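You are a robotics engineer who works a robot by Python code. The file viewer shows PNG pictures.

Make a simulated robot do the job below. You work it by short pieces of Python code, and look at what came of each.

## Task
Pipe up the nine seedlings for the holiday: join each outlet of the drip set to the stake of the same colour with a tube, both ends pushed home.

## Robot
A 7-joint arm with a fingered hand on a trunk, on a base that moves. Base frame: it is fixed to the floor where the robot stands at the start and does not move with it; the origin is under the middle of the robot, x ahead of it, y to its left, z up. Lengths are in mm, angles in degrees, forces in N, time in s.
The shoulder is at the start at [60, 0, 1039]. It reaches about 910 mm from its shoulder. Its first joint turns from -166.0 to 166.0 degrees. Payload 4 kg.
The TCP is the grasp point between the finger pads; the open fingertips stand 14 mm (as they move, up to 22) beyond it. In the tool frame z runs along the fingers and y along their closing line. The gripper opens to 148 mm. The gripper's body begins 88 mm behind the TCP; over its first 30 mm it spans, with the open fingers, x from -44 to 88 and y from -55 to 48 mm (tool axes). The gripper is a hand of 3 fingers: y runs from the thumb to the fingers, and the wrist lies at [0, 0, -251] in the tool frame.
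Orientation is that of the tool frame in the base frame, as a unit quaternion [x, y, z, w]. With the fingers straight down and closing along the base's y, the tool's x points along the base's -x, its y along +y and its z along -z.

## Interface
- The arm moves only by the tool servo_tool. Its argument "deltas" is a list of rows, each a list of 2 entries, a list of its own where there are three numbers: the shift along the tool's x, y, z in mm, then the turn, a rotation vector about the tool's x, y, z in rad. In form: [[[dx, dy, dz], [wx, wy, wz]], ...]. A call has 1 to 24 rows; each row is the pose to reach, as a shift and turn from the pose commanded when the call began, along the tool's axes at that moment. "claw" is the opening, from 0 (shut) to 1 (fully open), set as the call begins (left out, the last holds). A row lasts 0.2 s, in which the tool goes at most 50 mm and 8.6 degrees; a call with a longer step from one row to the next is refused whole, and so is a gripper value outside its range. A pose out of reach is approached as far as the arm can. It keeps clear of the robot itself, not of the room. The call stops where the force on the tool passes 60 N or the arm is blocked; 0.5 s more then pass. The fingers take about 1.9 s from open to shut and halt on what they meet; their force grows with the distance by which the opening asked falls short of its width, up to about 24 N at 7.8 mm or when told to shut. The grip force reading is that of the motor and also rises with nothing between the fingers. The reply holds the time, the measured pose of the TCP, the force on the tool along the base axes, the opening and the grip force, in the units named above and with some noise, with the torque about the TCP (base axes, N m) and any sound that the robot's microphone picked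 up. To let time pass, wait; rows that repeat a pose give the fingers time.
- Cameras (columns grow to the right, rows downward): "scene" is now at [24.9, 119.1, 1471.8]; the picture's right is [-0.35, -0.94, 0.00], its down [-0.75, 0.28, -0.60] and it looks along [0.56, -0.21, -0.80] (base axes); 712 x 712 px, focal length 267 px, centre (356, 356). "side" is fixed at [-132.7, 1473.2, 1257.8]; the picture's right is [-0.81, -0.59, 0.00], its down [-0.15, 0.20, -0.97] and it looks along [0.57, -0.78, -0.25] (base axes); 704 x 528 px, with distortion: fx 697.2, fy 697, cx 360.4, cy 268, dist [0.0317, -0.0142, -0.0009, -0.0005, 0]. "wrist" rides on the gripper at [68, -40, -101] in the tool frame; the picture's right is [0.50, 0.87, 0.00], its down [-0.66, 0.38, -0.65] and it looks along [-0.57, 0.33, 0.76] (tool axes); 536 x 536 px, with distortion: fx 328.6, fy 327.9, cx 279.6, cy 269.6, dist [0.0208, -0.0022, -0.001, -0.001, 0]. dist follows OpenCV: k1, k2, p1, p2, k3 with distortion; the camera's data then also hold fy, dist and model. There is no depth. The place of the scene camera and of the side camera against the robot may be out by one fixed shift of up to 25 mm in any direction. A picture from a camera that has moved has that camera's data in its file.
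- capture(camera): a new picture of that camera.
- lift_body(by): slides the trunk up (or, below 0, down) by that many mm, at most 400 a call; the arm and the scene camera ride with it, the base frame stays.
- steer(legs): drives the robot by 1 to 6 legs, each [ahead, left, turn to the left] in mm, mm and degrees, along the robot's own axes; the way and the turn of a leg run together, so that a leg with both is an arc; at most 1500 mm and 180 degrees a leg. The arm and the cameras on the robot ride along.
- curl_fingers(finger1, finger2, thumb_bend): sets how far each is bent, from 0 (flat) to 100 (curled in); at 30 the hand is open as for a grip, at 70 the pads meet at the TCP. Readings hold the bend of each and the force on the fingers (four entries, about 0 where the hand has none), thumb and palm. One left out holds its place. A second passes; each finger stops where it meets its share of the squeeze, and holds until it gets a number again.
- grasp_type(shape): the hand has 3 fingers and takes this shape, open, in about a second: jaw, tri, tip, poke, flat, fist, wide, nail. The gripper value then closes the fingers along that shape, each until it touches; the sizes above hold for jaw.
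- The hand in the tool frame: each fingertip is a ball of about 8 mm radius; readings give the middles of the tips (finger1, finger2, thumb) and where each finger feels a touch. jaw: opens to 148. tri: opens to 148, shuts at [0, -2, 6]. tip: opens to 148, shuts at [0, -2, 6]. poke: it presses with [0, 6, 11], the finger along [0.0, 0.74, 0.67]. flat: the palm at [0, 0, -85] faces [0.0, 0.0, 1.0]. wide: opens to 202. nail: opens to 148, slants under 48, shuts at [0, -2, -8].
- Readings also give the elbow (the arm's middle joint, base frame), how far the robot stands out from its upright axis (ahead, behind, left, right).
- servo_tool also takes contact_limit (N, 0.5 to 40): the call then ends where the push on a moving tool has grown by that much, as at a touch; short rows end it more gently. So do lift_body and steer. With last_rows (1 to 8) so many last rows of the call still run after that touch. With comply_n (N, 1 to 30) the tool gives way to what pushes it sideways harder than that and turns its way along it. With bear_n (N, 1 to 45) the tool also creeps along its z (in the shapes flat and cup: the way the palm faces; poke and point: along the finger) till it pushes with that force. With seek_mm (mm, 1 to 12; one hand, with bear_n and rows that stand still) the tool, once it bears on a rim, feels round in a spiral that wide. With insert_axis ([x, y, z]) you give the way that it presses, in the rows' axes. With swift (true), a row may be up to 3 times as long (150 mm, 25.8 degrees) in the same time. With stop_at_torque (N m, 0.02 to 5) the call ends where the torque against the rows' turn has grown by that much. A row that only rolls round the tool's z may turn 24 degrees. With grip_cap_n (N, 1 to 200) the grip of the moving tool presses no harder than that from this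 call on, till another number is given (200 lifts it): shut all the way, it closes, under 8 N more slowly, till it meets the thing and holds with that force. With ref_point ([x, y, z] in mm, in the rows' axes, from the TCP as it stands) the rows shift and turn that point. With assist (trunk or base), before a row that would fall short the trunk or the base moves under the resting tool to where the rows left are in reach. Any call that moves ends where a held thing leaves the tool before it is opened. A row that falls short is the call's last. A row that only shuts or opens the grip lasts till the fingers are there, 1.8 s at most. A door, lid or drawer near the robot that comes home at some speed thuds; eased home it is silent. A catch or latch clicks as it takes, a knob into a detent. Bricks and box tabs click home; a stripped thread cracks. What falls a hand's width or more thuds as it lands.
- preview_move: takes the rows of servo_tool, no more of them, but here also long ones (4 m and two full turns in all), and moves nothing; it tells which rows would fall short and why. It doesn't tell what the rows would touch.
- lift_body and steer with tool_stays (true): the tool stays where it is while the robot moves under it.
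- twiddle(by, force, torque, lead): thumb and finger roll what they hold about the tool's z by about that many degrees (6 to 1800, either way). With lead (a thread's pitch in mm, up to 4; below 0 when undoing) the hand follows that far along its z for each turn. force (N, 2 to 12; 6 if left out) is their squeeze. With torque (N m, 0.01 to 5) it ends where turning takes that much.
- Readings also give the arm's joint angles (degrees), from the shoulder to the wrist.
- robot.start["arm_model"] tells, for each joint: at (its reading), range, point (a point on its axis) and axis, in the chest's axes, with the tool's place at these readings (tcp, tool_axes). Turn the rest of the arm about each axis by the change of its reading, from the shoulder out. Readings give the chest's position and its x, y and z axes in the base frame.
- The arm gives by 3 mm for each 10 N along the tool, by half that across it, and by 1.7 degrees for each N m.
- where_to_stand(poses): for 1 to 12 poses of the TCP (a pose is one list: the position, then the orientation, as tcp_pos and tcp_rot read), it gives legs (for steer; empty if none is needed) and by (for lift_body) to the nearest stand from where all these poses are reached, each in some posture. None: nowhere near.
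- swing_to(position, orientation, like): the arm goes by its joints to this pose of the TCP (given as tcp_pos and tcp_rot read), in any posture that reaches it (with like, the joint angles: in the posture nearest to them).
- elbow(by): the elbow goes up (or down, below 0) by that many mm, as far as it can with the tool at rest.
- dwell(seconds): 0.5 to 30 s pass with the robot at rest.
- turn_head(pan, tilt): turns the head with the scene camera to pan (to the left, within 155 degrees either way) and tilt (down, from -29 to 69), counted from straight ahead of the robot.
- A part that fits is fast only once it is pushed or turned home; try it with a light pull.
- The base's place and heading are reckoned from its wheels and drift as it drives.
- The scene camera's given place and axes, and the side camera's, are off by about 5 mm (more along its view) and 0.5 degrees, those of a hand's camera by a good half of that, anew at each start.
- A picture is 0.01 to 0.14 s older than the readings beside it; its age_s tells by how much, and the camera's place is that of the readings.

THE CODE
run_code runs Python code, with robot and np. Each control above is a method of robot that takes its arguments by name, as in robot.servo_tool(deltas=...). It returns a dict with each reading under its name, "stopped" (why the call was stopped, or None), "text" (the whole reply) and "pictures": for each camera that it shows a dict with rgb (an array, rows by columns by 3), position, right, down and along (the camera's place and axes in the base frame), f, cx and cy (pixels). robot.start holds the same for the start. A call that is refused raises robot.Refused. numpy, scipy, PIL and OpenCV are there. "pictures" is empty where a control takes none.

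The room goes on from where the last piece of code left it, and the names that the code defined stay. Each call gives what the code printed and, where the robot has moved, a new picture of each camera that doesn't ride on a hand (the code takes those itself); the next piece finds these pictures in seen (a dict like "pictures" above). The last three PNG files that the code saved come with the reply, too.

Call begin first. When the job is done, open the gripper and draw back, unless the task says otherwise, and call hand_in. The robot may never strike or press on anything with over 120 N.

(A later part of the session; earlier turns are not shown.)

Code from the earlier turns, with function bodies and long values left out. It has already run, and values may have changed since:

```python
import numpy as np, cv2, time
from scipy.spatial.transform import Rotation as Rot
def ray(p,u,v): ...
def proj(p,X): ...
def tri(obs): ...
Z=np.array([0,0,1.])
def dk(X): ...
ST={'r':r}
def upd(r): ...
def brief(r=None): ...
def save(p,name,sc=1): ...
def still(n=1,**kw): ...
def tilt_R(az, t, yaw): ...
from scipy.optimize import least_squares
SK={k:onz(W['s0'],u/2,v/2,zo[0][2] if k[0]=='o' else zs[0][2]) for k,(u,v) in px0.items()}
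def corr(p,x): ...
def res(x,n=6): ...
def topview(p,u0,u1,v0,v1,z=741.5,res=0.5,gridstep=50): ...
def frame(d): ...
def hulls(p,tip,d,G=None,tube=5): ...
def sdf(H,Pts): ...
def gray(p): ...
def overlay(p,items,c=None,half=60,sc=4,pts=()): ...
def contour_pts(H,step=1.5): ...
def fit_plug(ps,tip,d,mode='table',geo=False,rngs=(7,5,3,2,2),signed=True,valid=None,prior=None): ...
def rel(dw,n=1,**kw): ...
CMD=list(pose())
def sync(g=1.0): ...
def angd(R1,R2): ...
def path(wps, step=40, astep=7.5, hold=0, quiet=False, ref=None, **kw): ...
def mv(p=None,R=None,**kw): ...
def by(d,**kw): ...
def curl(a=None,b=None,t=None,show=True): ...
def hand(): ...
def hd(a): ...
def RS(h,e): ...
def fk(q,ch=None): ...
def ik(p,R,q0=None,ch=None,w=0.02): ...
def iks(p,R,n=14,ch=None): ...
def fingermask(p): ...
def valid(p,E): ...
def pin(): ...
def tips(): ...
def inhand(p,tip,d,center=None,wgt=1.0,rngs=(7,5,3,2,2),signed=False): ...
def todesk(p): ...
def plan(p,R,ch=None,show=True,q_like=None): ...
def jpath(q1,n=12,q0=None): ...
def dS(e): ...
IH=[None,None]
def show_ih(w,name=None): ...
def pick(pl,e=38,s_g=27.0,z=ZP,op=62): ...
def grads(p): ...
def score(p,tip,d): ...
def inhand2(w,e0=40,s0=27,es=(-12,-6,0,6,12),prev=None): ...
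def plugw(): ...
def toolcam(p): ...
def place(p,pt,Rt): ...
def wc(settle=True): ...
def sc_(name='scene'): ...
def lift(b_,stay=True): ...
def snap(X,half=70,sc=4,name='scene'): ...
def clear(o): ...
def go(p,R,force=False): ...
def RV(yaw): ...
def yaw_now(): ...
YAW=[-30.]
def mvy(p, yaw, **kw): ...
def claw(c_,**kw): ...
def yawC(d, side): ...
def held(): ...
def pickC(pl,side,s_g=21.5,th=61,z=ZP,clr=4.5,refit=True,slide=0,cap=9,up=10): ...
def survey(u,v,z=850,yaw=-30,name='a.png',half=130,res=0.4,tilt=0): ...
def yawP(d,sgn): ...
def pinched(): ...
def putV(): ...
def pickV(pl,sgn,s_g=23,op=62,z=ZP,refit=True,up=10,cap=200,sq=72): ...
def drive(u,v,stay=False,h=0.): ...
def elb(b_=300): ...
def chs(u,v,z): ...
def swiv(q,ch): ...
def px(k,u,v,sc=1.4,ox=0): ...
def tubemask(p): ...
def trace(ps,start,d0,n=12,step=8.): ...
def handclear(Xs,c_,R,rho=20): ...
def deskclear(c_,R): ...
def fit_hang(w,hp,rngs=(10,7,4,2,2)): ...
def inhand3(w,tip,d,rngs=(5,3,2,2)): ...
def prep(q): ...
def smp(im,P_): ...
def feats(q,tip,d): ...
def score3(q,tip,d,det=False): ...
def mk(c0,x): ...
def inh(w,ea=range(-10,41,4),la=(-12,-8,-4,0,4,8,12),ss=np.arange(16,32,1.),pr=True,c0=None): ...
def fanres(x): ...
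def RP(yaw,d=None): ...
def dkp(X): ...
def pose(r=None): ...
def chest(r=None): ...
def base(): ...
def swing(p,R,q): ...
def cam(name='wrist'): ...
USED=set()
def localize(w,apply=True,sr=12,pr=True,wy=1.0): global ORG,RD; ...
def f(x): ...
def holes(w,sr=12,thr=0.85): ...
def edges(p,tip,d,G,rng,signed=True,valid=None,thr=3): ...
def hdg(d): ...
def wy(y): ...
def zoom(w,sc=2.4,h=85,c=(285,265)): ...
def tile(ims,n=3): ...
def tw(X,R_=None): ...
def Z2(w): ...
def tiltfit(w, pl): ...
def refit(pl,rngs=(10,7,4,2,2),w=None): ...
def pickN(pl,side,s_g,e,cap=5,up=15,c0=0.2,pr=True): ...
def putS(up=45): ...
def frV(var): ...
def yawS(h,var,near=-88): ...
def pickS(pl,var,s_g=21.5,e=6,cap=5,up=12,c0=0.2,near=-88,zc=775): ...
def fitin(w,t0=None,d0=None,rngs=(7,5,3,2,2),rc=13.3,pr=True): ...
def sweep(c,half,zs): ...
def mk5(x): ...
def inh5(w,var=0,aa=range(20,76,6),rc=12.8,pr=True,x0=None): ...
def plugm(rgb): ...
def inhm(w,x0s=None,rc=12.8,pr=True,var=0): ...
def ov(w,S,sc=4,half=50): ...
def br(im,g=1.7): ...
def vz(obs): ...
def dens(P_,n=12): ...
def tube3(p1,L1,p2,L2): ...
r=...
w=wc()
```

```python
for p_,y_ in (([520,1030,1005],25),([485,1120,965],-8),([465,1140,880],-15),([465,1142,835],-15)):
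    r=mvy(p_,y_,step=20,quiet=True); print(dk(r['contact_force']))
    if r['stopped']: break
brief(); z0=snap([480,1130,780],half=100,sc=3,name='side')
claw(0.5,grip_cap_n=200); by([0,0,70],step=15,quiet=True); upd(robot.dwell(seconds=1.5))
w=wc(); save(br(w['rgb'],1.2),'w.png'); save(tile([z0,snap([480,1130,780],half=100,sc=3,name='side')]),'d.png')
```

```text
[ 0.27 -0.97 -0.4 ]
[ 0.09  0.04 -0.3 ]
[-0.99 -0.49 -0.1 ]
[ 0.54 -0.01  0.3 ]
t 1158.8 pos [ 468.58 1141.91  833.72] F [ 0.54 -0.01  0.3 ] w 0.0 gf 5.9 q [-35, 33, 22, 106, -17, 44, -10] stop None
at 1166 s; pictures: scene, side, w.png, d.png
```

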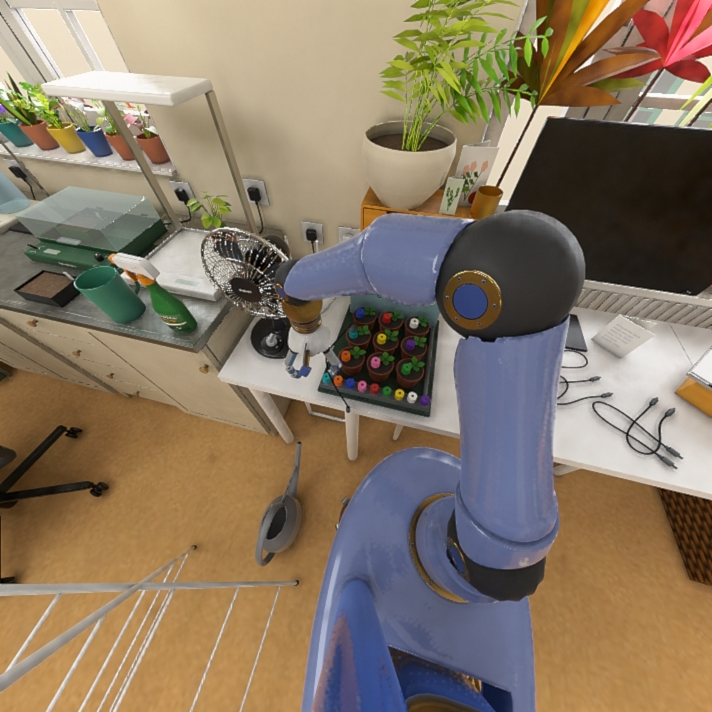

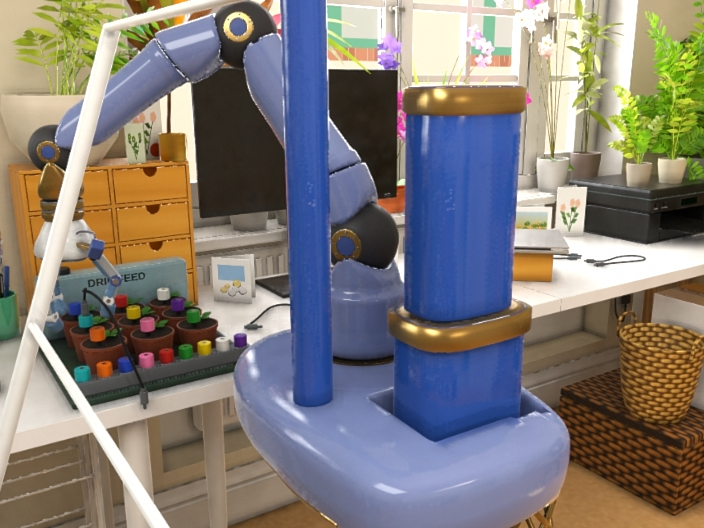

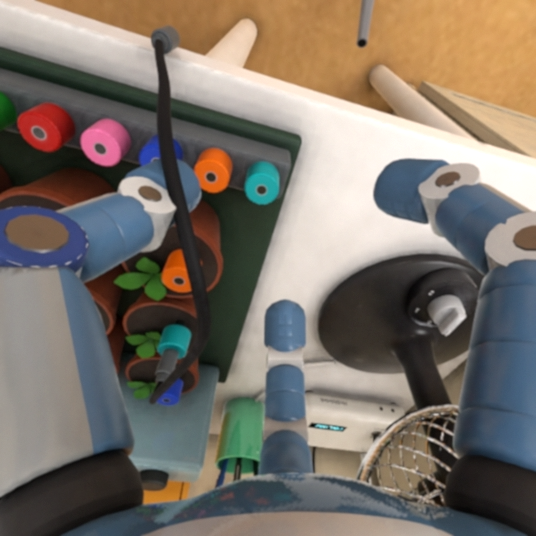

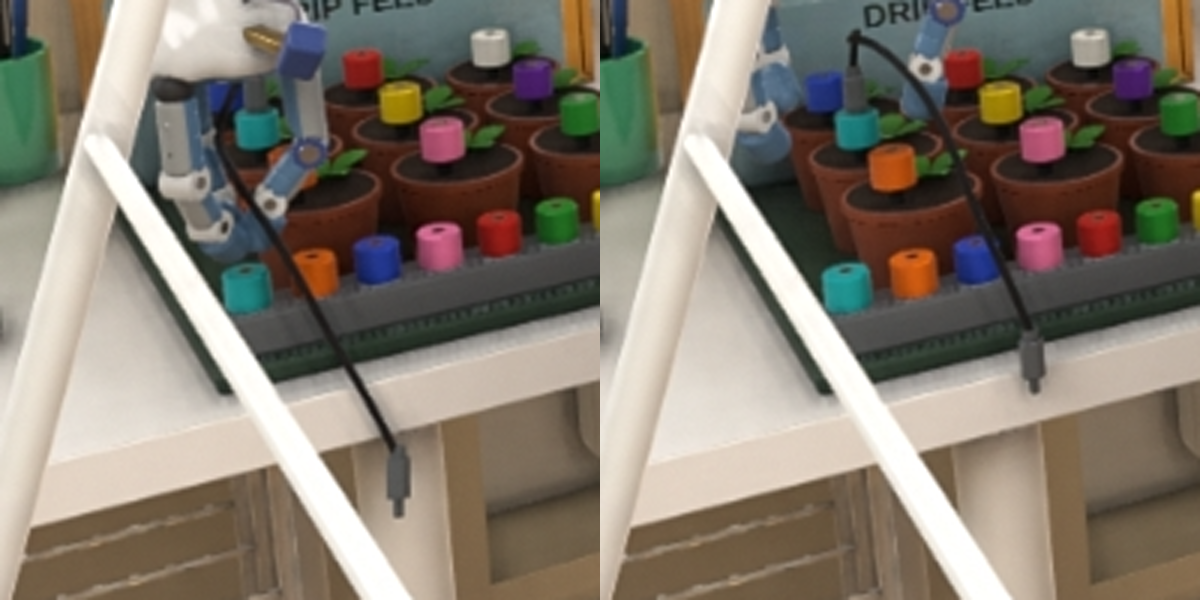

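```python
claw(0.85); upd(robot.dwell(seconds=0.5)); by([-10,-15,50],step=12,quiet=True); upd(robot.dwell(seconds=2))
w=wc(); sd=cam('side'); save(br(w['rgb'],1.2),'w.png'); save(snap([450,1110,740],half=100,sc=3,name='side'),'d.png'); print(proj(sd,[450,1110,740]))
```

```text
[107.88 404.61]
at 1172 s; pictures: scene, side, w.png, d.png
```

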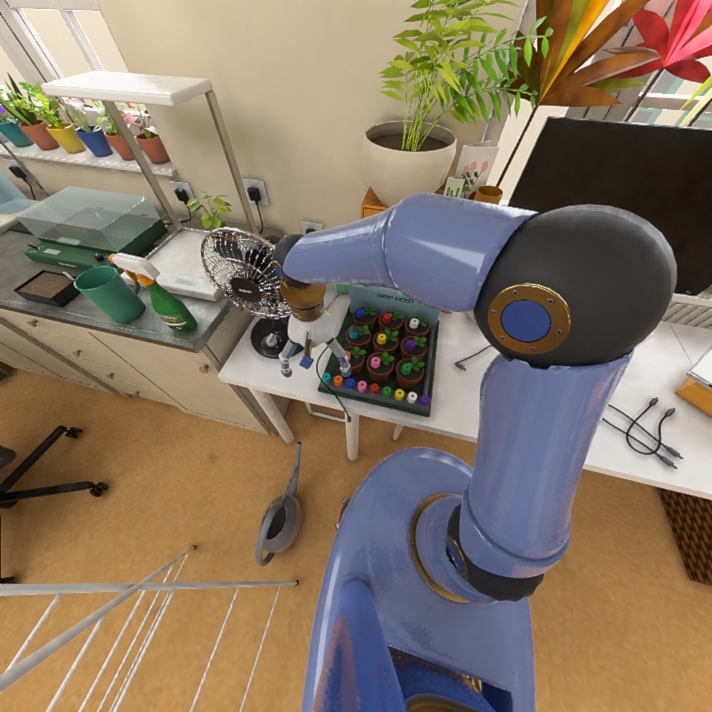

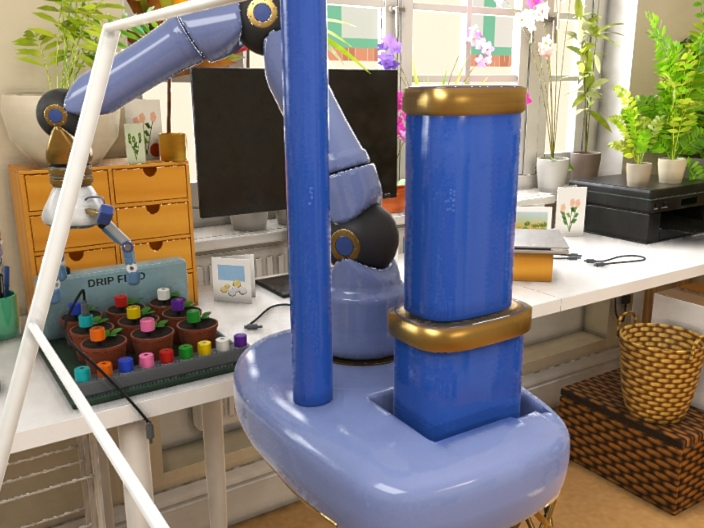

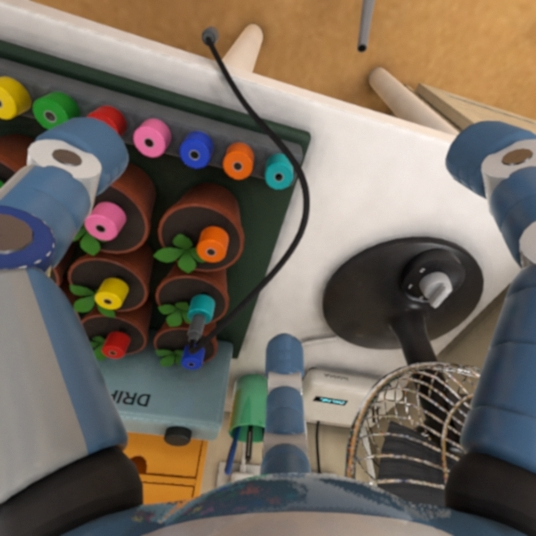

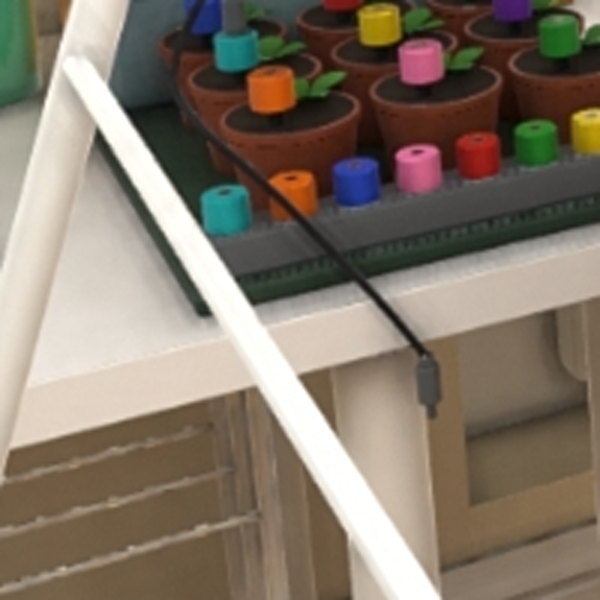

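```python
localize(w)
B=tri([(w,210,38),(sd,149,422)]); print(B)
hp=fit_plug([sd],B[0]-[0,0,38.6],np.array([0,0,-1.]),mode='free',signed=True,rngs=(6,4,3),prior=lambda t_,d_:np.r_[(t_-38.6*d_-B[0])*0.5,d_[:2]*5]); print(hp)
def Rgrasp(d,yaw,a):
    dt=np.array([np.cos(np.radians(a)),0,np.sin(np.radians(a))]); R0=RV(yaw); v_=R0@dt; ax=np.cross(v_,d); s_=np.linalg.norm(ax)
    return Rot.from_rotvec(ax/s_*np.arctan2(s_,v_@d)).as_matrix()@R0
GP=np.array([0,-2.,-8.3])
R=Rgrasp(-Z,40,55); g=B[0]-[0,0,12]
for b_ in ((130,790),(60,790)):
    q=plan(g-R@GP,R,ch=chs(b_[0],b_[1],chest()[0][2]))
print(g-R@GP, g+R@(np.array([0,0,-251.])-GP))
```

```text
loc n 7 shift [ 0.55  0.15 -0.02 -0.04] res 0.24
(array([ 433.98, 1052.14,  698.6 ]), [0.9, 0.9])
(array([ 435.12, 1051.14,  660.31]), array([ 0.03, -0.02, -1.  ]), array([10.8 , 32.3 , 38.6 ,  2.75,  6.4 ,  4.2 ]), (0.02, [55]))
plan [ -14   63   34  146 -159   63   55] err 0.03 elbow [ 489.42  883.51 1154.83]
plan [   6   68   44  138 -156   55   32] err 0.02 elbow [ 443.08  782.38 1128.33]
[ 436.34 1056.73  679.8 ] [326.06 964.19 885.41]
at 1172 s; pictures: none, as the robot has not moved
```

```python
q=toolcam(w)
def onx(u,v,x):
    o,d=ray(q,u,v); return o+d*(x-o[0])/d[0]
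print('rho33: joint',onx(140,190,8),'knuckle',onx(28,232,10))
print('rho15 (thumb): joint',onx(200,214,8),'knuckle',onx(94,238,10))
print('rho28: joint',onx(160,196,8),'knuckle',onx(45,233,10))
print('jaw shut: joint',onx(252,236,8),'knuckle',onx(170,258,10))
```

```text
rho33: joint [  8.   -54.19 -14.47] knuckle [ 10.   -66.04 -46.86]
rho15 (thumb): joint [  8.   -36.4  -12.68] knuckle [ 10.   -55.97 -41.7 ]
rho28: joint [  8.   -48.83 -12.95] knuckle [ 10.   -63.72 -45.5 ]
jaw shut: joint [  8.   -18.45 -11.55] knuckle [ 10.   -39.81 -38.55]
at 1172 s; pictures: none, as the robot has not moved
```

```python
def handpts(rho,shape='nail'):
    P_=[]
    rho=np.broadcast_to(rho,3)
    for a_,r_ in zip((30,150,270),rho):
        pl_=[(r_,-8),(r_+21,-13),(47.5+0.56*r_,-37.5-0.29*r_),(37,-88)] if shape=='nail' else [(r_,6),(r_+12,-12),(36+0.5*r_,-39),(37,-88)]
        D=dens(pl_,4)
        for i,(rr,z) in enumerate(D): P_.append(np.r_[hd(a_)[:2]*rr,z,9 if i<5 else 11])
    P_+=[[0,0,-105,30],[0,0,-135,34],[0,0,-170,35],[0,0,-210,40],[0,0,-251,50]]+[np.r_[hd(a_)[:2]*30,-100,16] for a_ in range(0,360,45)]
    P_+=[[72,-42,-107,17],[55,-32,-118,8],[40,-23,-120,8]]
    return np.array(P_,float)
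def boxd(X,lo,hi):
    d=np.maximum(np.array(lo)-X,X-np.array(hi)); return np.linalg.norm(np.maximum(d,0),axis=1)+np.minimum(d.max(1),0)
def cyld(X,c,r,z0,z1):
    d=np.stack([np.hypot(X[:,0]-c[0],X[:,1]-c[1])-r,np.maximum(z0-X[:,2],X[:,2]-z1)],1); return np.linalg.norm(np.maximum(d,0),axis=1)+np.minimum(d.max(1),0)
def roomclear(p,R,rho,shape='nail',skip=(),tubes=(),det=False):
    H=handpts(rho,shape); X=p+H[:,:3]@R.T; r=H[:,3]; o={}
    o['slab']=boxd(X,[453,-700,706],[1100,1450,736]); o['tray']=boxd(X,[474,829,730],[800,1165,751]); o['manif']=boxd(X,[482,836,740],[517,1152,778])
    o['pipe']=boxd(X,[517,844,760],[800,856,772]); o['tank']=boxd(X,[795,828,736],[855,1165,887]); o['drawers']=boxd(X,[885,820,736],[1100,1200,1090])
    o['fan']=np.linalg.norm(X-[648,1362,994],axis=1)-142; o['leg']=cyld(X,(514,1070),24,0,706)
    for k,c in SK.items():
        if k[0]=='s': o['pot'+k]=cyld(X,(c[0]+8,c[1]-10),39,740,806)
        if k in skip: continue
        o[k]=cyld(X,c,11.5,c[2]-18,c[2])
        if k in USED: o['plug'+k]=cyld(X,c,6.4,c[2],c[2]+40)
    for i,T in enumerate(tubes): o['tube%d'%i]=np.linalg.norm(X[:,None]-np.array(T)[None],axis=2).min(1)-2.5
    m={k:(v-r).min() for k,v in o.items()}; k=min(m,key=m.get)
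    return (round(m[k],1),k,int(np.argmin(o[k]-r))) if not det else m
top=B[0]; tb=np.linspace(top+[2,2,3],[499,1134,797],20)
for sh,gp in (('nail',GP),('jaw',GP+[0,0,14])):
  for a in (40,47,55):
    print(sh,a,[(y,roomclear(g-Rgrasp(-Z,y,a)@gp,Rgrasp(-Z,y,a),21,sh,tubes=[tb])) for y in (0,15,30,45,60)])
```

```text
nail 40 [(0, (np.float64(-10.1), 'tube0', 18)), (15, (np.float64(-3.1), 'slab', 17)), (30, (np.float64(-0.7), 'slab', 32)), (45, (np.float64(-13.4), 'slab', 34)), (60, (np.float64(-19.0), 'slab', 35))]
nail 47 [(0, (np.float64(-13.4), 'slab', 17)), (15, (np.float64(-6.6), 'slab', 17)), (30, (np.float64(-2.9), 'slab', 32)), (45, (np.float64(-15.5), 'slab', 34)), (60, (np.float64(-20.9), 'slab', 35))]
nail 55 [(0, (np.float64(-17.8), 'slab', 18)), (15, (np.float64(-10.4), 'slab', 18)), (30, (np.float64(-5.5), 'slab', 32)), (45, (np.float64(-18.2), 'slab', 34)), (60, (np.float64(-22.4), 'slab', 35))]
jaw 40 [(0, (np.float64(-6.2), 'tube0', 15)), (15, (np.float64(-3.2), 'tube0', 15)), (30, (np.float64(0.1), 'tube0', 14)), (45, (np.float64(-2.2), 'slab', 31)), (60, (np.float64(-13.4), 'slab', 34))]
jaw 47 [(0, (np.float64(-7.4), 'tube0', 16)), (15, (np.float64(-3.3), 'tube0', 15)), (30, (np.float64(-0.3), 'tube0', 15)), (45, (np.float64(-4.3), 'slab', 31)), (60, (np.float64(-15.3), 'slab', 34))]
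jaw 55 [(0, (np.float64(-8.7), 'tube0', 18)), (15, (np.float64(-3.9), 'tube0', 16)), (30, (np.float64(0.3), 'tube0', 15)), (45, (np.float64(-6.4), 'slab', 31)), (60, (np.float64(-17.7), 'slab', 34))]
at 1172 s; pictures: none, as the robot has not moved
```

```python
def prev(wps):
    rows=[[(CMD[1].T@(np.array(p)-CMD[0])).tolist(),Rot.from_matrix(CMD[1].T@R).as_rotvec().tolist()] for p,R in wps]
    r=robot.preview_move(deltas=rows); print(r['text'][:600]); return r
mvy([440,1060,960],0,quiet=True,claw=0.4)
drive(0,720,stay=True); lift(-100)
upd(robot.grasp_type(shape='nail')); claw(0.25)
GP=np.array([-3,-3.,-8.3]); R=Rgrasp(-Z,26,41); g=B[0]-[0,0,38.6-24.5]
p1=g-R@GP; print(roomclear(p1,R,21,tubes=[tb]))
prev([(np.array([370,1020,830.]),R),(p1-70*R[:,2],R),(p1,R)]); plan(p1,R)
```

```text
base (array([ -1.13, 718.42]), np.float64(-0.5130052874211941)) None
t 1179.9 pos [ 440.89 1061.68  962.44] F [-0.15 -0.17 -0.4 ] w 58.9 gf 0.0 q [-27, 29, 26, 69, -12, 85, -40] stop None 
(np.float64(3.7), 'tube0', 13)
every row is in reach
fingertips at the last pose, as now bent (base frame): [[757.0, 841.0, 663.0], [787.0, 844.0, 697.0], [775.0, 803.0, 680.0]]
plan [ -40   42   13  131 -148   46   75] err 0.01 elbow [ 249.97  885.02 1153.91]
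at 1184 s; pictures: scene, side
```

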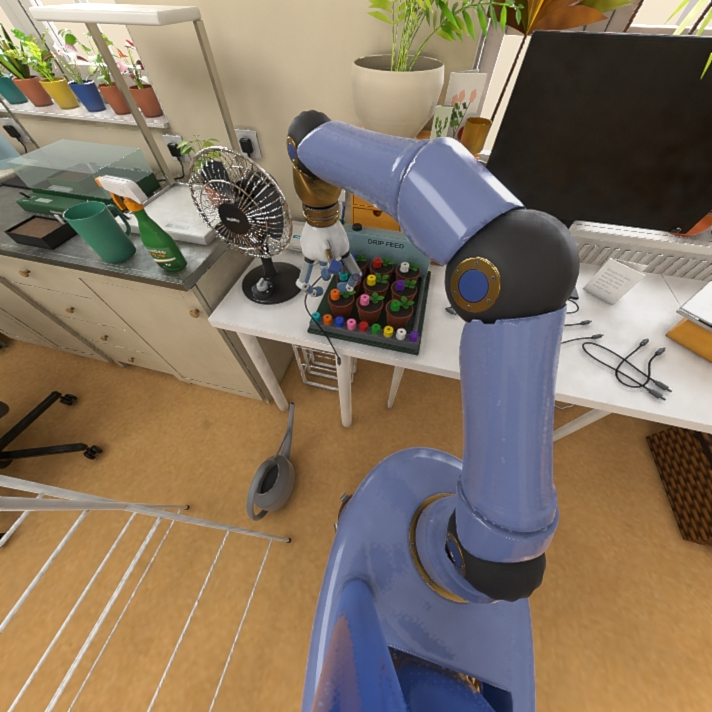

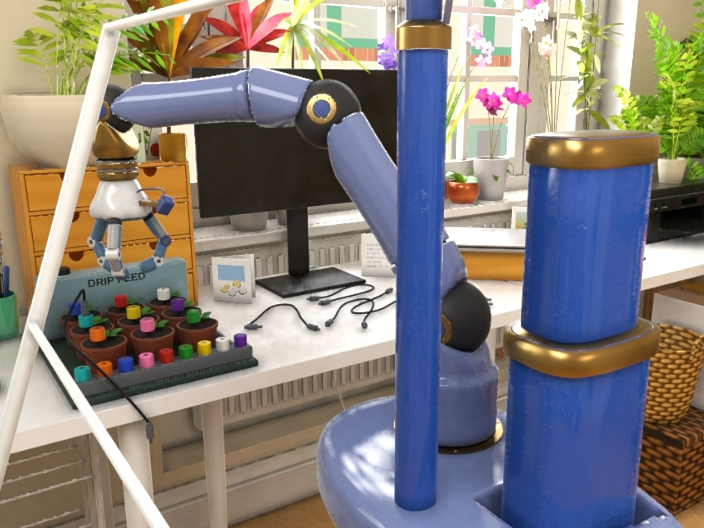

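```python
w=wc(); localize(w)
r=mv(np.array([370,1020,850.]),R); 
r=mv(p1-90*R[:,2],R,step=25); w1=wc(); localize(w1,apply=False)
r=mv(p1-40*R[:,2],R,step=15); w2=wc(); sd=cam('side')
hp2=fit_plug([w1,w2,sd],hp[0],hp[1],mode='free',valid=valid,signed=False,rngs=(8,6,4,2,2)); print(hp2)
save(tile([overlay(w1,[hp2[:2]],half=50,sc=4),overlay(w2,[hp2[:2]],half=50,sc=4),overlay(sd,[hp2[:2]],half=25,sc=8)]),'p.png'); save(w2,'w.png')
```

```text
loc n 12 shift [ 0.79  0.1   1.15 -0.04] res 0.19
t 1186.9 pos [ 368.98 1019.91  848.4 ] F [-0.22  0.02 -0.3 ] w 37.2 gf 0.0 q [-34, 2, 25, 144, -112, 26, 45] stop None 
t 1188.4 pos [ 374.   1026.04  733.4 ] F [ 0.22 -0.02  0.6 ] w 37.2 gf 0.0 q [-33, 28, 26, 145, -138, 49, 70] stop None 
no holes
t 1190.2 pos [ 408.66 1043.15  704.2 ] F [-0.18  0.47 -0.1 ] w 37.2 gf 0.0 q [-32, 37, 24, 138, -142, 49, 69] stop None 
(array([ 435.47, 1051.04,  661.15]), array([-0.  , -0.01, -1.  ]), array([10.8 , 32.3 , 38.6 ,  2.75,  6.4 ,  4.2 ]), (0.25, [80, 126, 54]))
at 1191 s; pictures: scene, side, p.png, w.png
```

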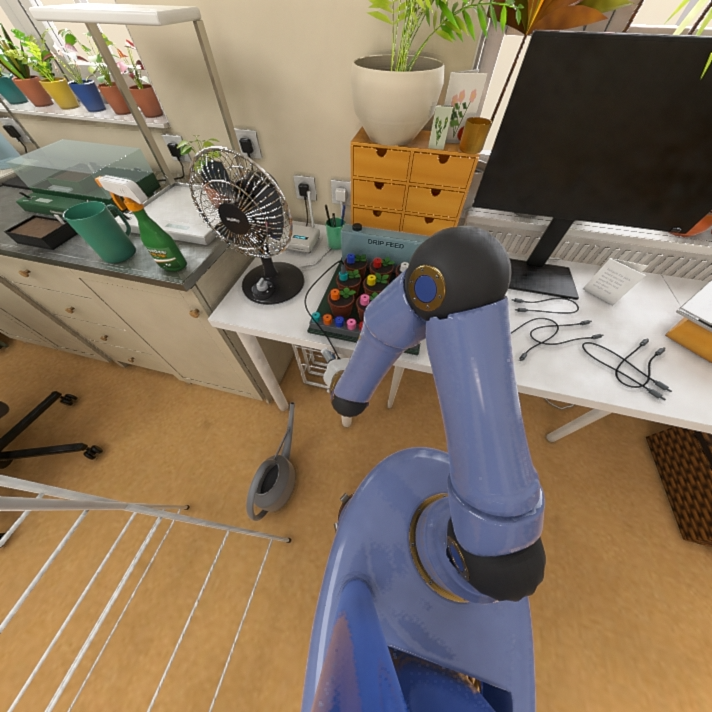

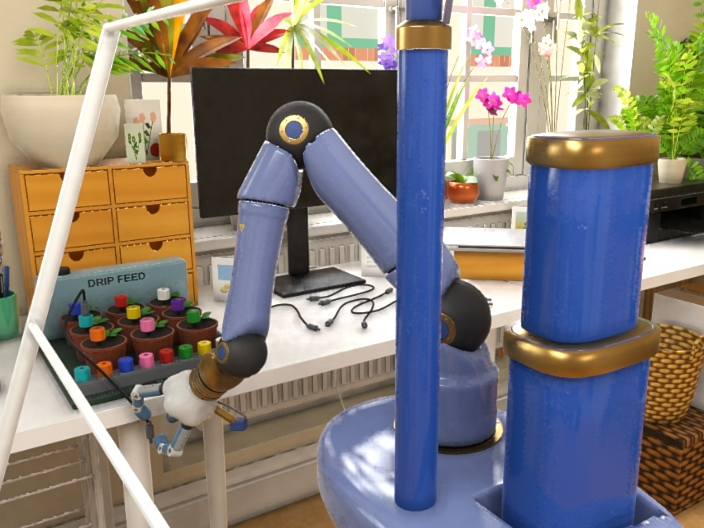

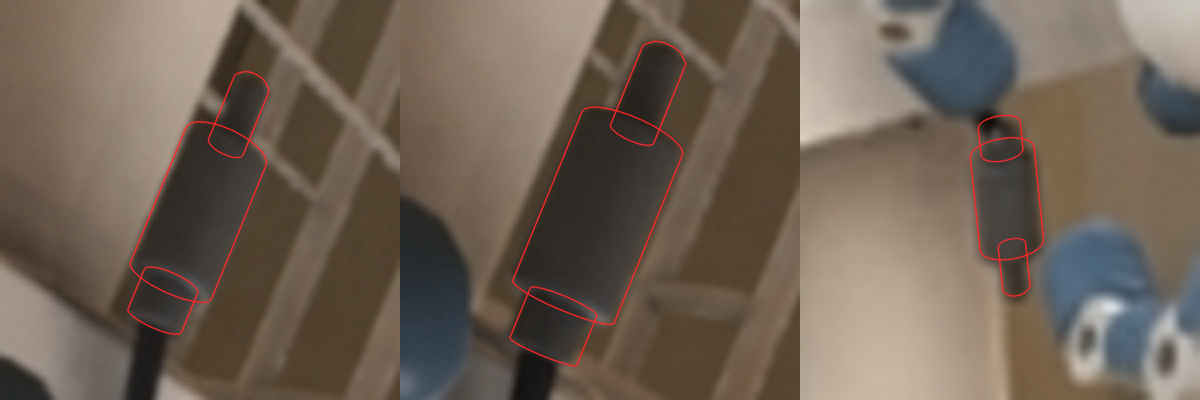

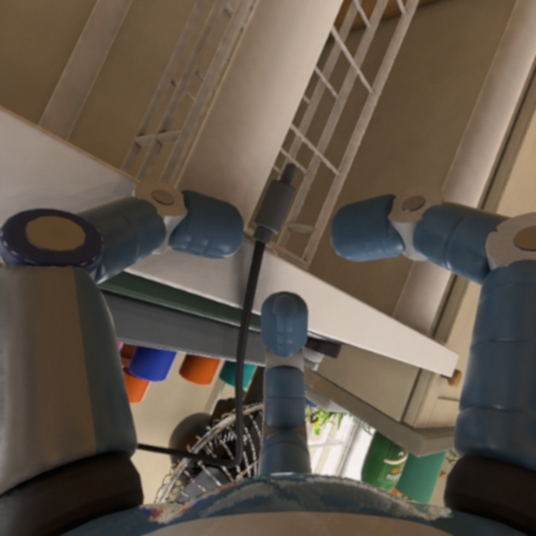

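```python
g=hp2[0]-24.5*hp2[1]
mv(g-20*R[:,2],R,ref=GP,step=10,quiet=True,claw=0.2,hold=2)
r=mv(g,R,ref=GP,step=2.5,contact_limit=2.5); hand(); out=[br(zoom(cam('wrist'),1.8,100,(285,245)))]
still(8,claw=0,grip_cap_n=5); hand(); out.append(br(zoom(cam('wrist'),1.8,100,(285,245))))
still(5,claw=0,grip_cap_n=10); hand(); w=wc(); out.append(br(zoom(w,1.8,100,(285,245))))
save(tile(out),'p.png')
```

```text
t 1194.0 pos [ 435.47 1055.6   680.6 ] F [-0.64  0.82 -0.7 ] w 28.9 gf 0.1 q [-32, 43, 21, 132, -145, 49, 69] stop stopped in row 8: the force on the tool changed by as much as was asked; the commanded pose now lies on the row's line, as far along as the tool got 
  tips [[19.1, 11.4, -7.6], [-19.8, 12.1, -8.5], [0.0, -22.3, -8.5]] ff [0.0, 0.1, 0.0, 0.0, 1.1, 0.1] gf 0.1 touch [None, None, [-8.3, -52.4, -23.9]] F [-0.64  0.82 -0.7 ]
  tips [[11.2, 5.1, -9.1], [-11.1, 5.5, -8.5], [0.6, -13.4, -9.5]] ff [1.5, 1.2, 0.1, 0.0, 1.6, 0.1] gf 3.4 touch [[5.1, 3.0, -5.1], [-6.6, 2.7, -9.6], [-0.3, -8.6, -10.5]] F [-0.61  0.73  0.3 ]
  tips [[10.0, 5.6, -8.5], [-10.3, 6.0, -9.7], [0.2, -11.3, -8.8]] ff [4.5, 4.4, 0.1, 0.1, 4.9, 0.1] gf 6.8 touch [[5.0, 3.4, -4.5], [-6.6, 2.4, -9.5], [0.0, -7.6, -8.3]] F [0.17 0.39 0.7 ]
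at 1197 s; pictures: scene, side, p.png
```

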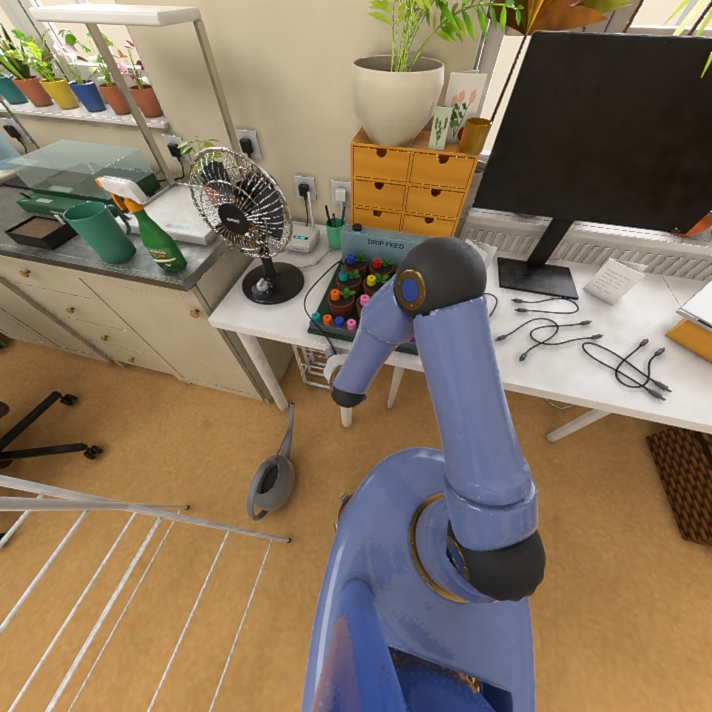

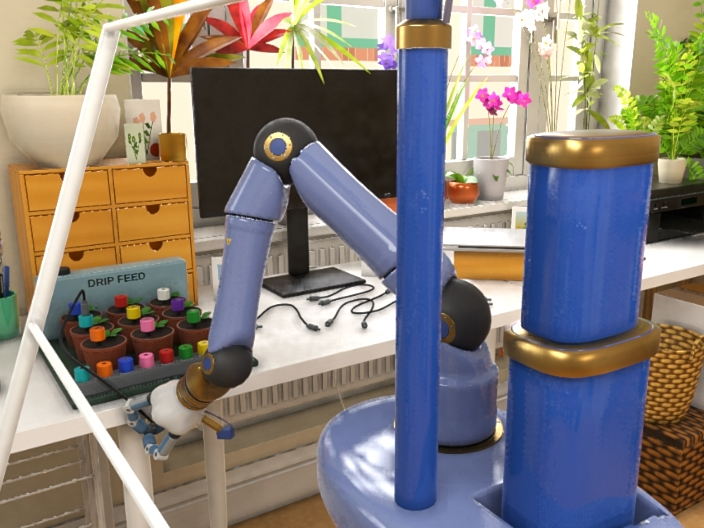

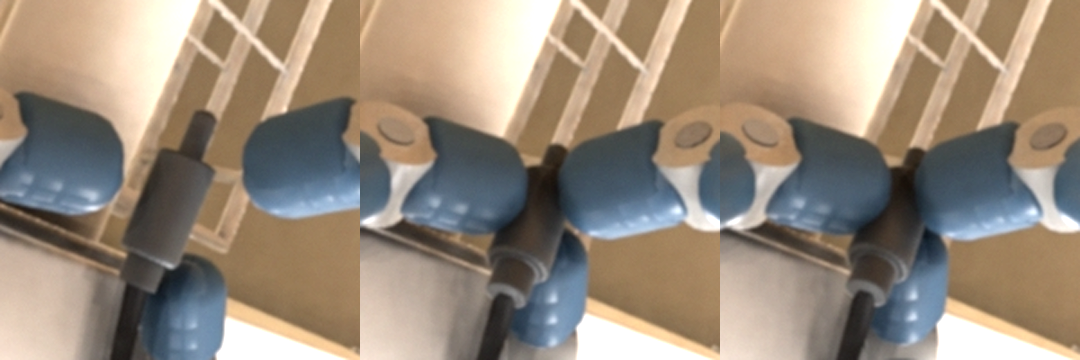

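```python
sync(); by([-30,0,5],step=10,quiet=True)
R2=tilt_R(190,22,15)
path([(np.array([400,1090,790.]),R2),(np.array([455,1140,850.]),R2)],step=25); hand()
w=wc(); localize(w)
im=inhm(w,[(70,-15,20,-1,0),(62,-15,22,-1,0),(76,-15,18,-1,0)]); save(tile([br(im),br(zoom(w,3,68,(295,240)))]),'p.png'); save(w,'w.png')
```

```text
t 1200.9 pos [ 455.66 1141.44  849.6 ] F [-0.63  0.51 -0.7 ] w 8.7 gf 7.5 q [-31, 34, 34, 87, -43, 55, -25] stop None 
  tips [[9.2, 5.8, -8.5], [-10.6, 6.4, -8.6], [-0.1, -12.6, -8.1]] ff [6.0, 5.9, 0.0, 0.1, 6.1, 0.0] gf 7.5 touch [[5.3, 1.5, -5.8], [-6.6, 2.0, -10.3], [-0.3, -8.3, -8.6]] F [-0.63  0.51 -0.7 ]
loc n 3 shift [ 0.39 -0.12 -0.5   0.06] res 0.07
inhand tip [-6.65 -0.28  3.97] d [-0.19  0.14  0.97] x [ 76.4  143.17  13.33   4.21  -2.08] err 45.0 r [15.5 10.4 11.1] s [14.2 10.5 14.7] [(np.float64(48.6), 89), (np.float64(51.5), 89)]
at 1202 s; pictures: scene, side, p.png, w.png
```

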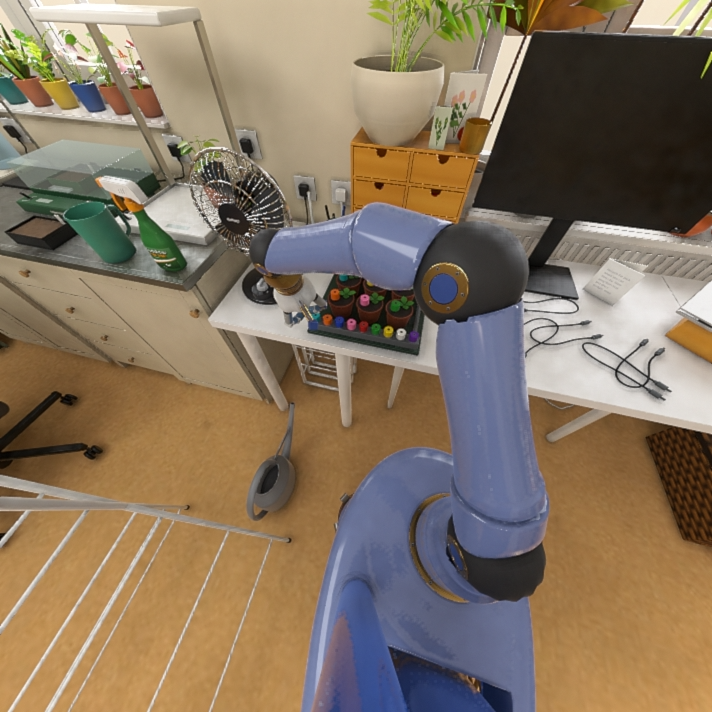

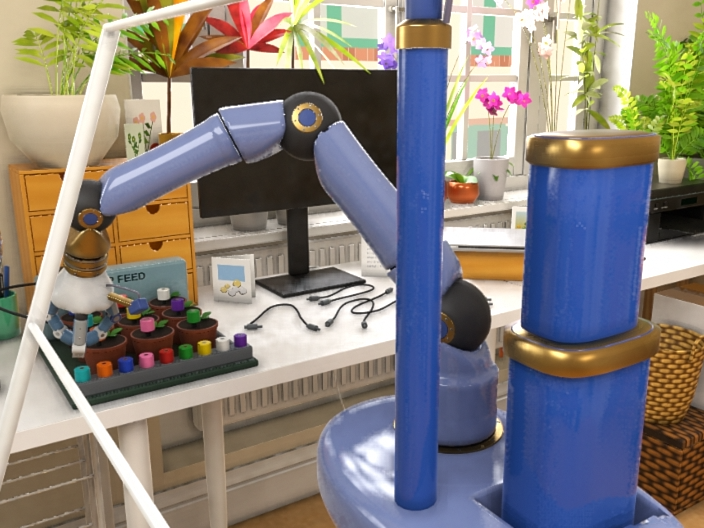

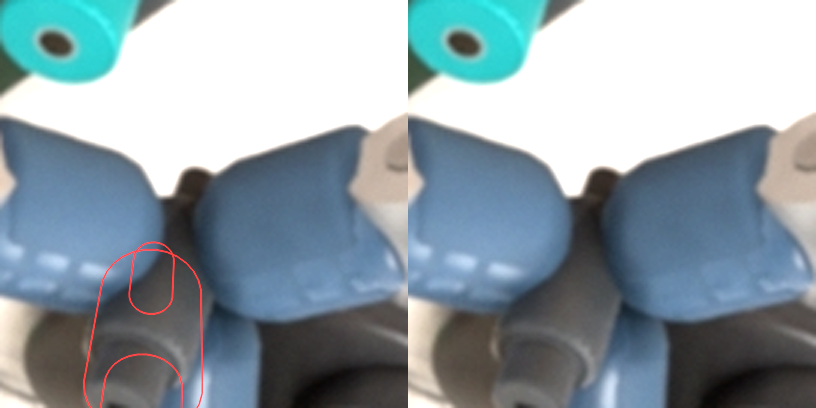

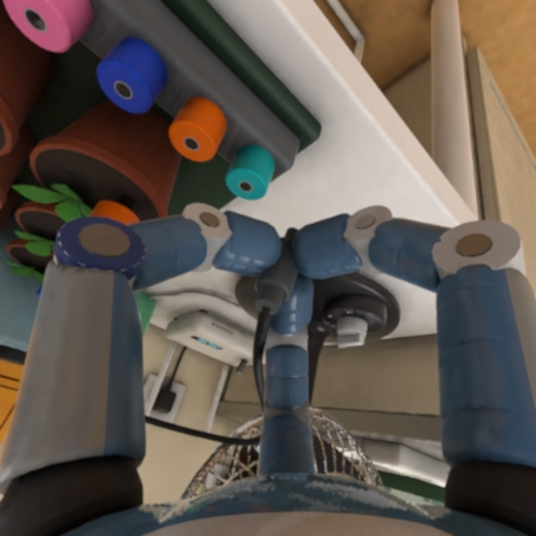

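```python
def inhk(w,pts,rc=12.3,x0=(65,-15,20,-1,0)):
    q=toolcam(w); T=tips()
    def pri(t_,d_):
        X=T-t_; return (np.linalg.norm(X-np.outer(X@d_,d_),axis=1)-rc)
    def f(x):
        t_,d_=mk5(x); return np.r_[np.concatenate([proj(q,t_-s_*d_)-np.array(uv) for s_,uv in pts]),1.0*pri(t_,d_)]
    so=least_squares(f,np.array(x0,float)); x=so.x; IH[:]=mk5(x); ST['ih']=x
    print('inhand tip',IH[0],'d',IH[1],'x',x,'res',so.fun.round(1),'s',(-(T-IH[0])@IH[1]).round(1))
    return overlay(q,[IH],c=(285,265),half=68,sc=4)
im=inhk(w,[(0.3,(291.5,232.5)),(38.6,(266.7,307)),(32.3,(274,292.7))])
keep=list(IH); inh(w,c0=tips().mean(0)); im2=overlay(toolcam(w),[IH],c=(285,265),half=68,sc=4); print(IH); IH[:]=keep
save(tile([br(im),br(im2)]),'p.png')
```

```text
inhand tip [ 2.85  1.01 11.41] d [0.22 0.14 0.96] x [74.75 31.36 19.98 -0.62  2.38] res [ 0.6  0.1  1.3  0.1 -1.3 -0.   0.6 -0.3 -1.4] s [17.1 21.6 21.3]
inhand tip [-4.15  4.29 21.93] tilt,lat,s,off [-10.05   3.16  30.85   0.34] score 2.9 [1.49 1.11 0.06 0.09 0.15 0.01]
[array([-4.15,  4.29, 21.93]), array([-0.12,  0.13,  0.98])]
at 1202 s; pictures: p.png
```

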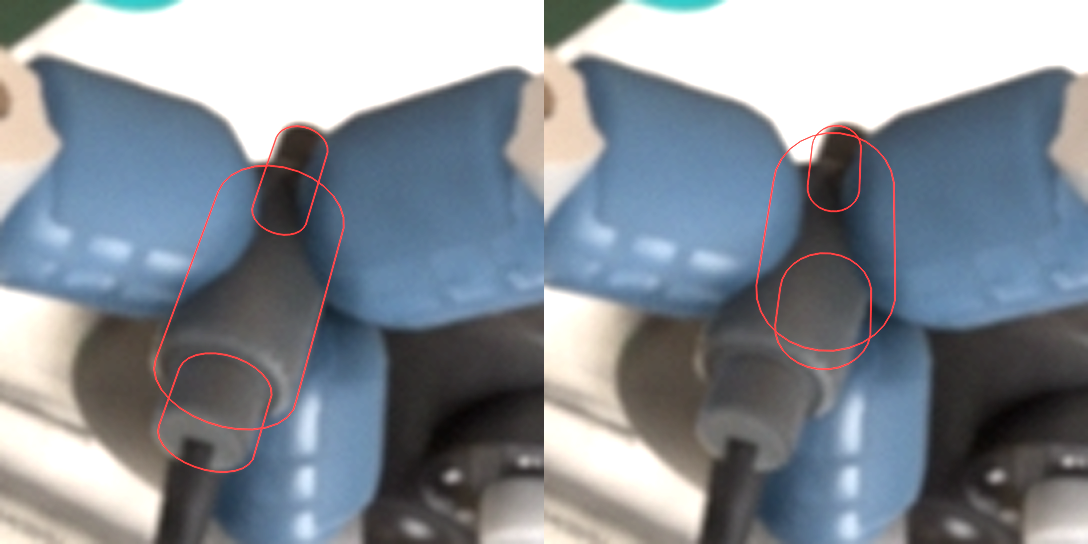

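```python
S=SK['o_teal']; R=RP(0); YAW[0]=0
print(roomclear(S-[0,0,8]-R@IH[0],R,12,skip=('o_teal',)))
mv(S+[0,0,25],R,ref=IH[0],step=20,quiet=True); w=wc(); localize(w)
mv(S+[0,0,3],R,ref=IH[0],step=8,quiet=True)
w=wc(); localize(w); out=[br(ov(w,S),1.3)]
mv(S+[0,0,2],R,ref=IH[0],step=8,quiet=True)
r=mv(S+[0,0,-7],R,ref=IH[0],step=0.8,contact_limit=3.5); print('tip',tw(IH[0])-S); hand()
w=wc(); out.append(br(ov(w,S),1.3))
save(tile(out),'p.png')
```

```text
(np.float64(8.3), 'o_orange', 27)
loc n 4 shift [ 0.44 -2.08 -0.53 -0.03] res 0.42
loc n 3 shift [-0.49  1.29  0.92 -0.14] res 0.4
t 1208.1 pos [ 498.13 1135.72  801.81] F [ 0.02 -0.32  1.1 ] w 7.9 gf 10.1 q [-36, 51, 28, 63, -39, 73, -23] stop stopped in row 12: the force on the tool changed by as much as was asked; the commanded pose now lies on the row's line, as far along as the tool got 
tip [-0.64  1.32 -4.18]
  tips [[9.2, 5.8, -8.5], [-8.9, 5.4, -9.0], [0.0, -11.4, -7.6]] ff [10.5, 8.1, 0.0, 0.0, 9.3, 0.1] gf 10.1 touch [[5.4, 2.5, -5.9], [-5.6, 3.3, -8.0], [0.3, -8.0, -7.2]] F [ 0.02 -0.32  1.1 ]
at 1209 s; pictures: scene, side, p.png
```

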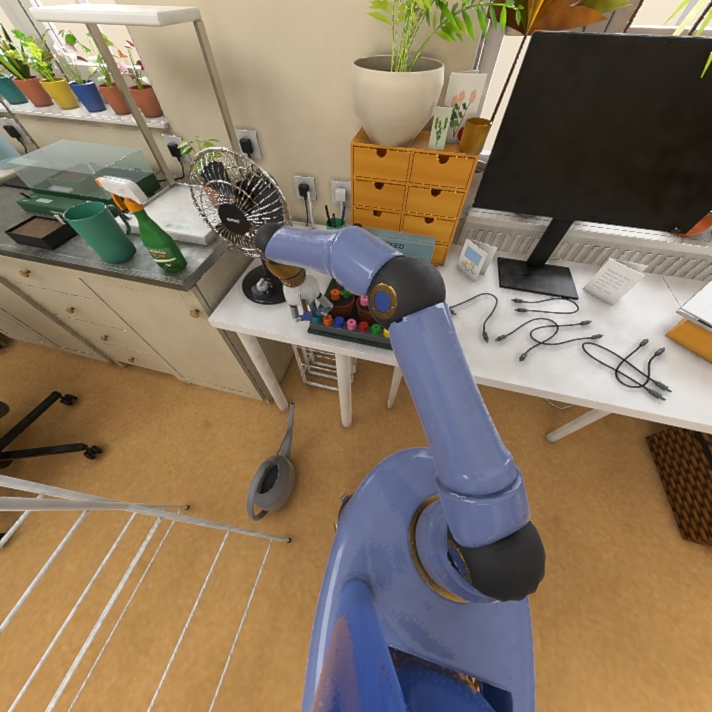

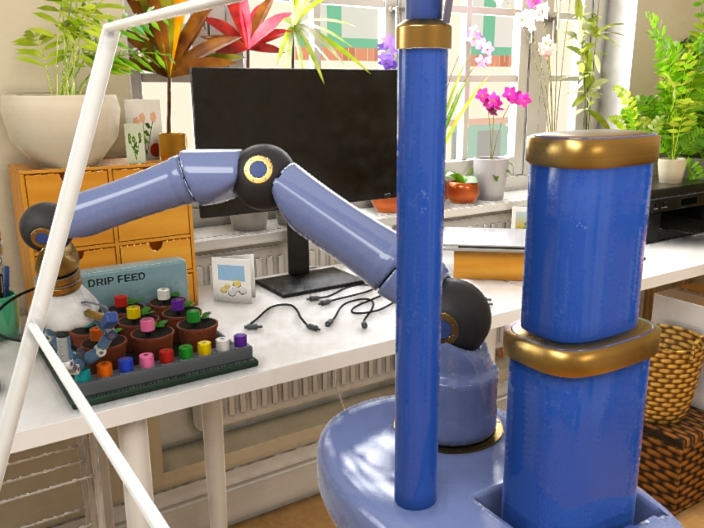

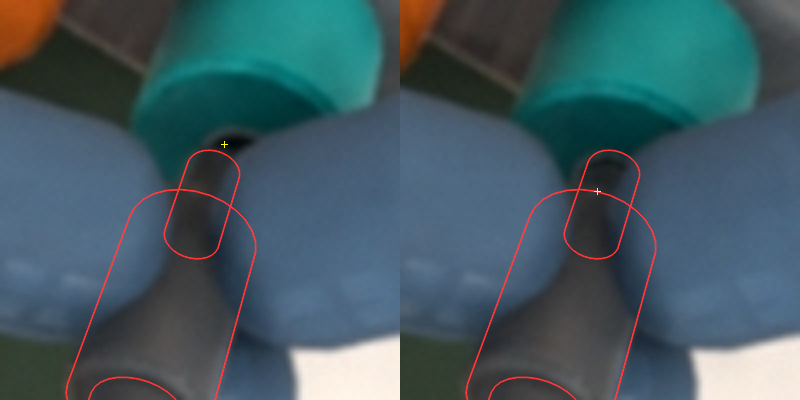

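```python
def push(S,R,d0=5.5,d1=19,Fmax=16,cap=18,pr=True):
    still(2,claw=0,grip_cap_n=cap); snapd=False; log=[]
    for dz in np.arange(d0,d1+0.1,1.5):
        r=mv(S+[0,0,-dz],R,ref=IH[0],step=1.5,hold=1,quiet=True); F=dk(r['contact_force'])
        log.append((dz,round(float((tw(IH[0])-S)[2]),1),round(float(F[2]),1)))
        if 'snap' in r['text']: snapd=True
        if F[2]>Fmax or (snapd and F[2]>9) or r['stopped'] or np.hypot(F[0],F[1])>8: break
    print('snap' if snapd else 'NO SNAP',log,'F',F); hand(); return snapd
ok=push(S,R); w=wc(); save(br(ov(w,S),1.3),'p.png')
```

```text
NO SNAP [(np.float64(5.5), -4.1, 1.3), (np.float64(7.0), -4.3, 4.3), (np.float64(8.5), -5.2, 4.5), (np.float64(10.0), -5.7, 6.7), (np.float64(11.5), -6.8, 7.7), (np.float64(13.0), -7.1, 8.6), (np.float64(14.5), -6.8, 10.6), (np.float64(16.0), -8.3, 11.5), (np.float64(17.5), -10.1, 10.9), (np.float64(19.0), -10.2, 12.4)] F [ 0.56  2.15 12.4 ]
  tips [[8.0, 6.8, -10.0], [-8.9, 6.2, -9.1], [0.1, -11.0, -9.3]] ff [23.9, 17.8, 0.1, 0.0, 18.2, 0.1] gf 18.2 touch [[5.2, 2.2, -6.4], [-5.2, 3.7, -6.7], [-0.2, -7.1, -5.6]] F [ 0.56  2.15 12.4 ]
at 1215 s; pictures: scene, side, p.png
```

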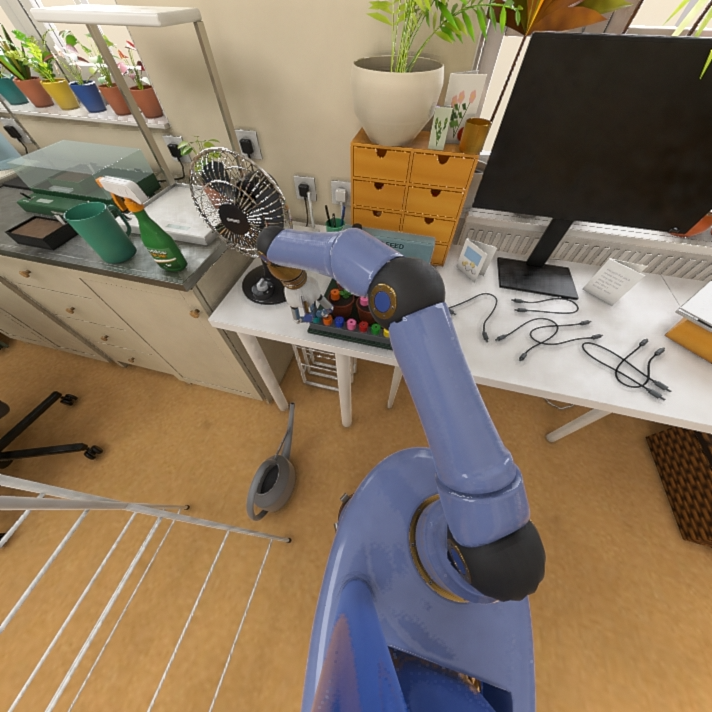

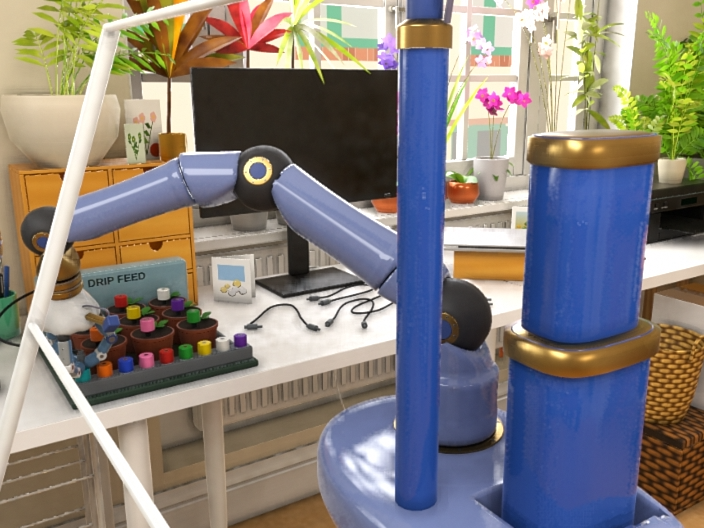

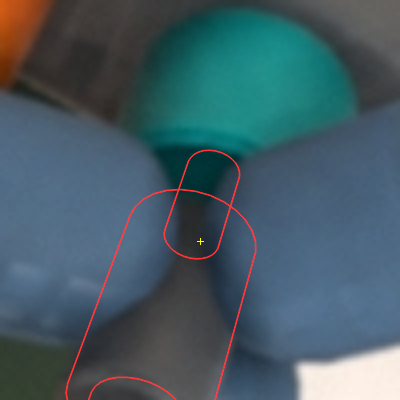

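```python
ok=push(S,R,d0=20.5,d1=22,Fmax=19); w=wc(); save(br(ov(w,S),1.3),'p.png')
```

```text
NO SNAP [(np.float64(20.5), -10.4, 15.1), (np.float64(22.0), -10.6, 19.0)] F [-2.45  0.22 19.  ]
  tips [[8.0, 6.8, -10.0], [-9.1, 5.4, -10.5], [0.1, -11.0, -9.3]] ff [34.5, 18.0, 0.1, 0.0, 20.3, 0.1] gf 18.3 touch [[5.6, 3.0, -5.6], [-5.4, 2.4, -5.9], [-0.1, -7.9, -5.3]] F [-2.45  0.22 19.  ]
at 1217 s; pictures: scene, side, p.png
```

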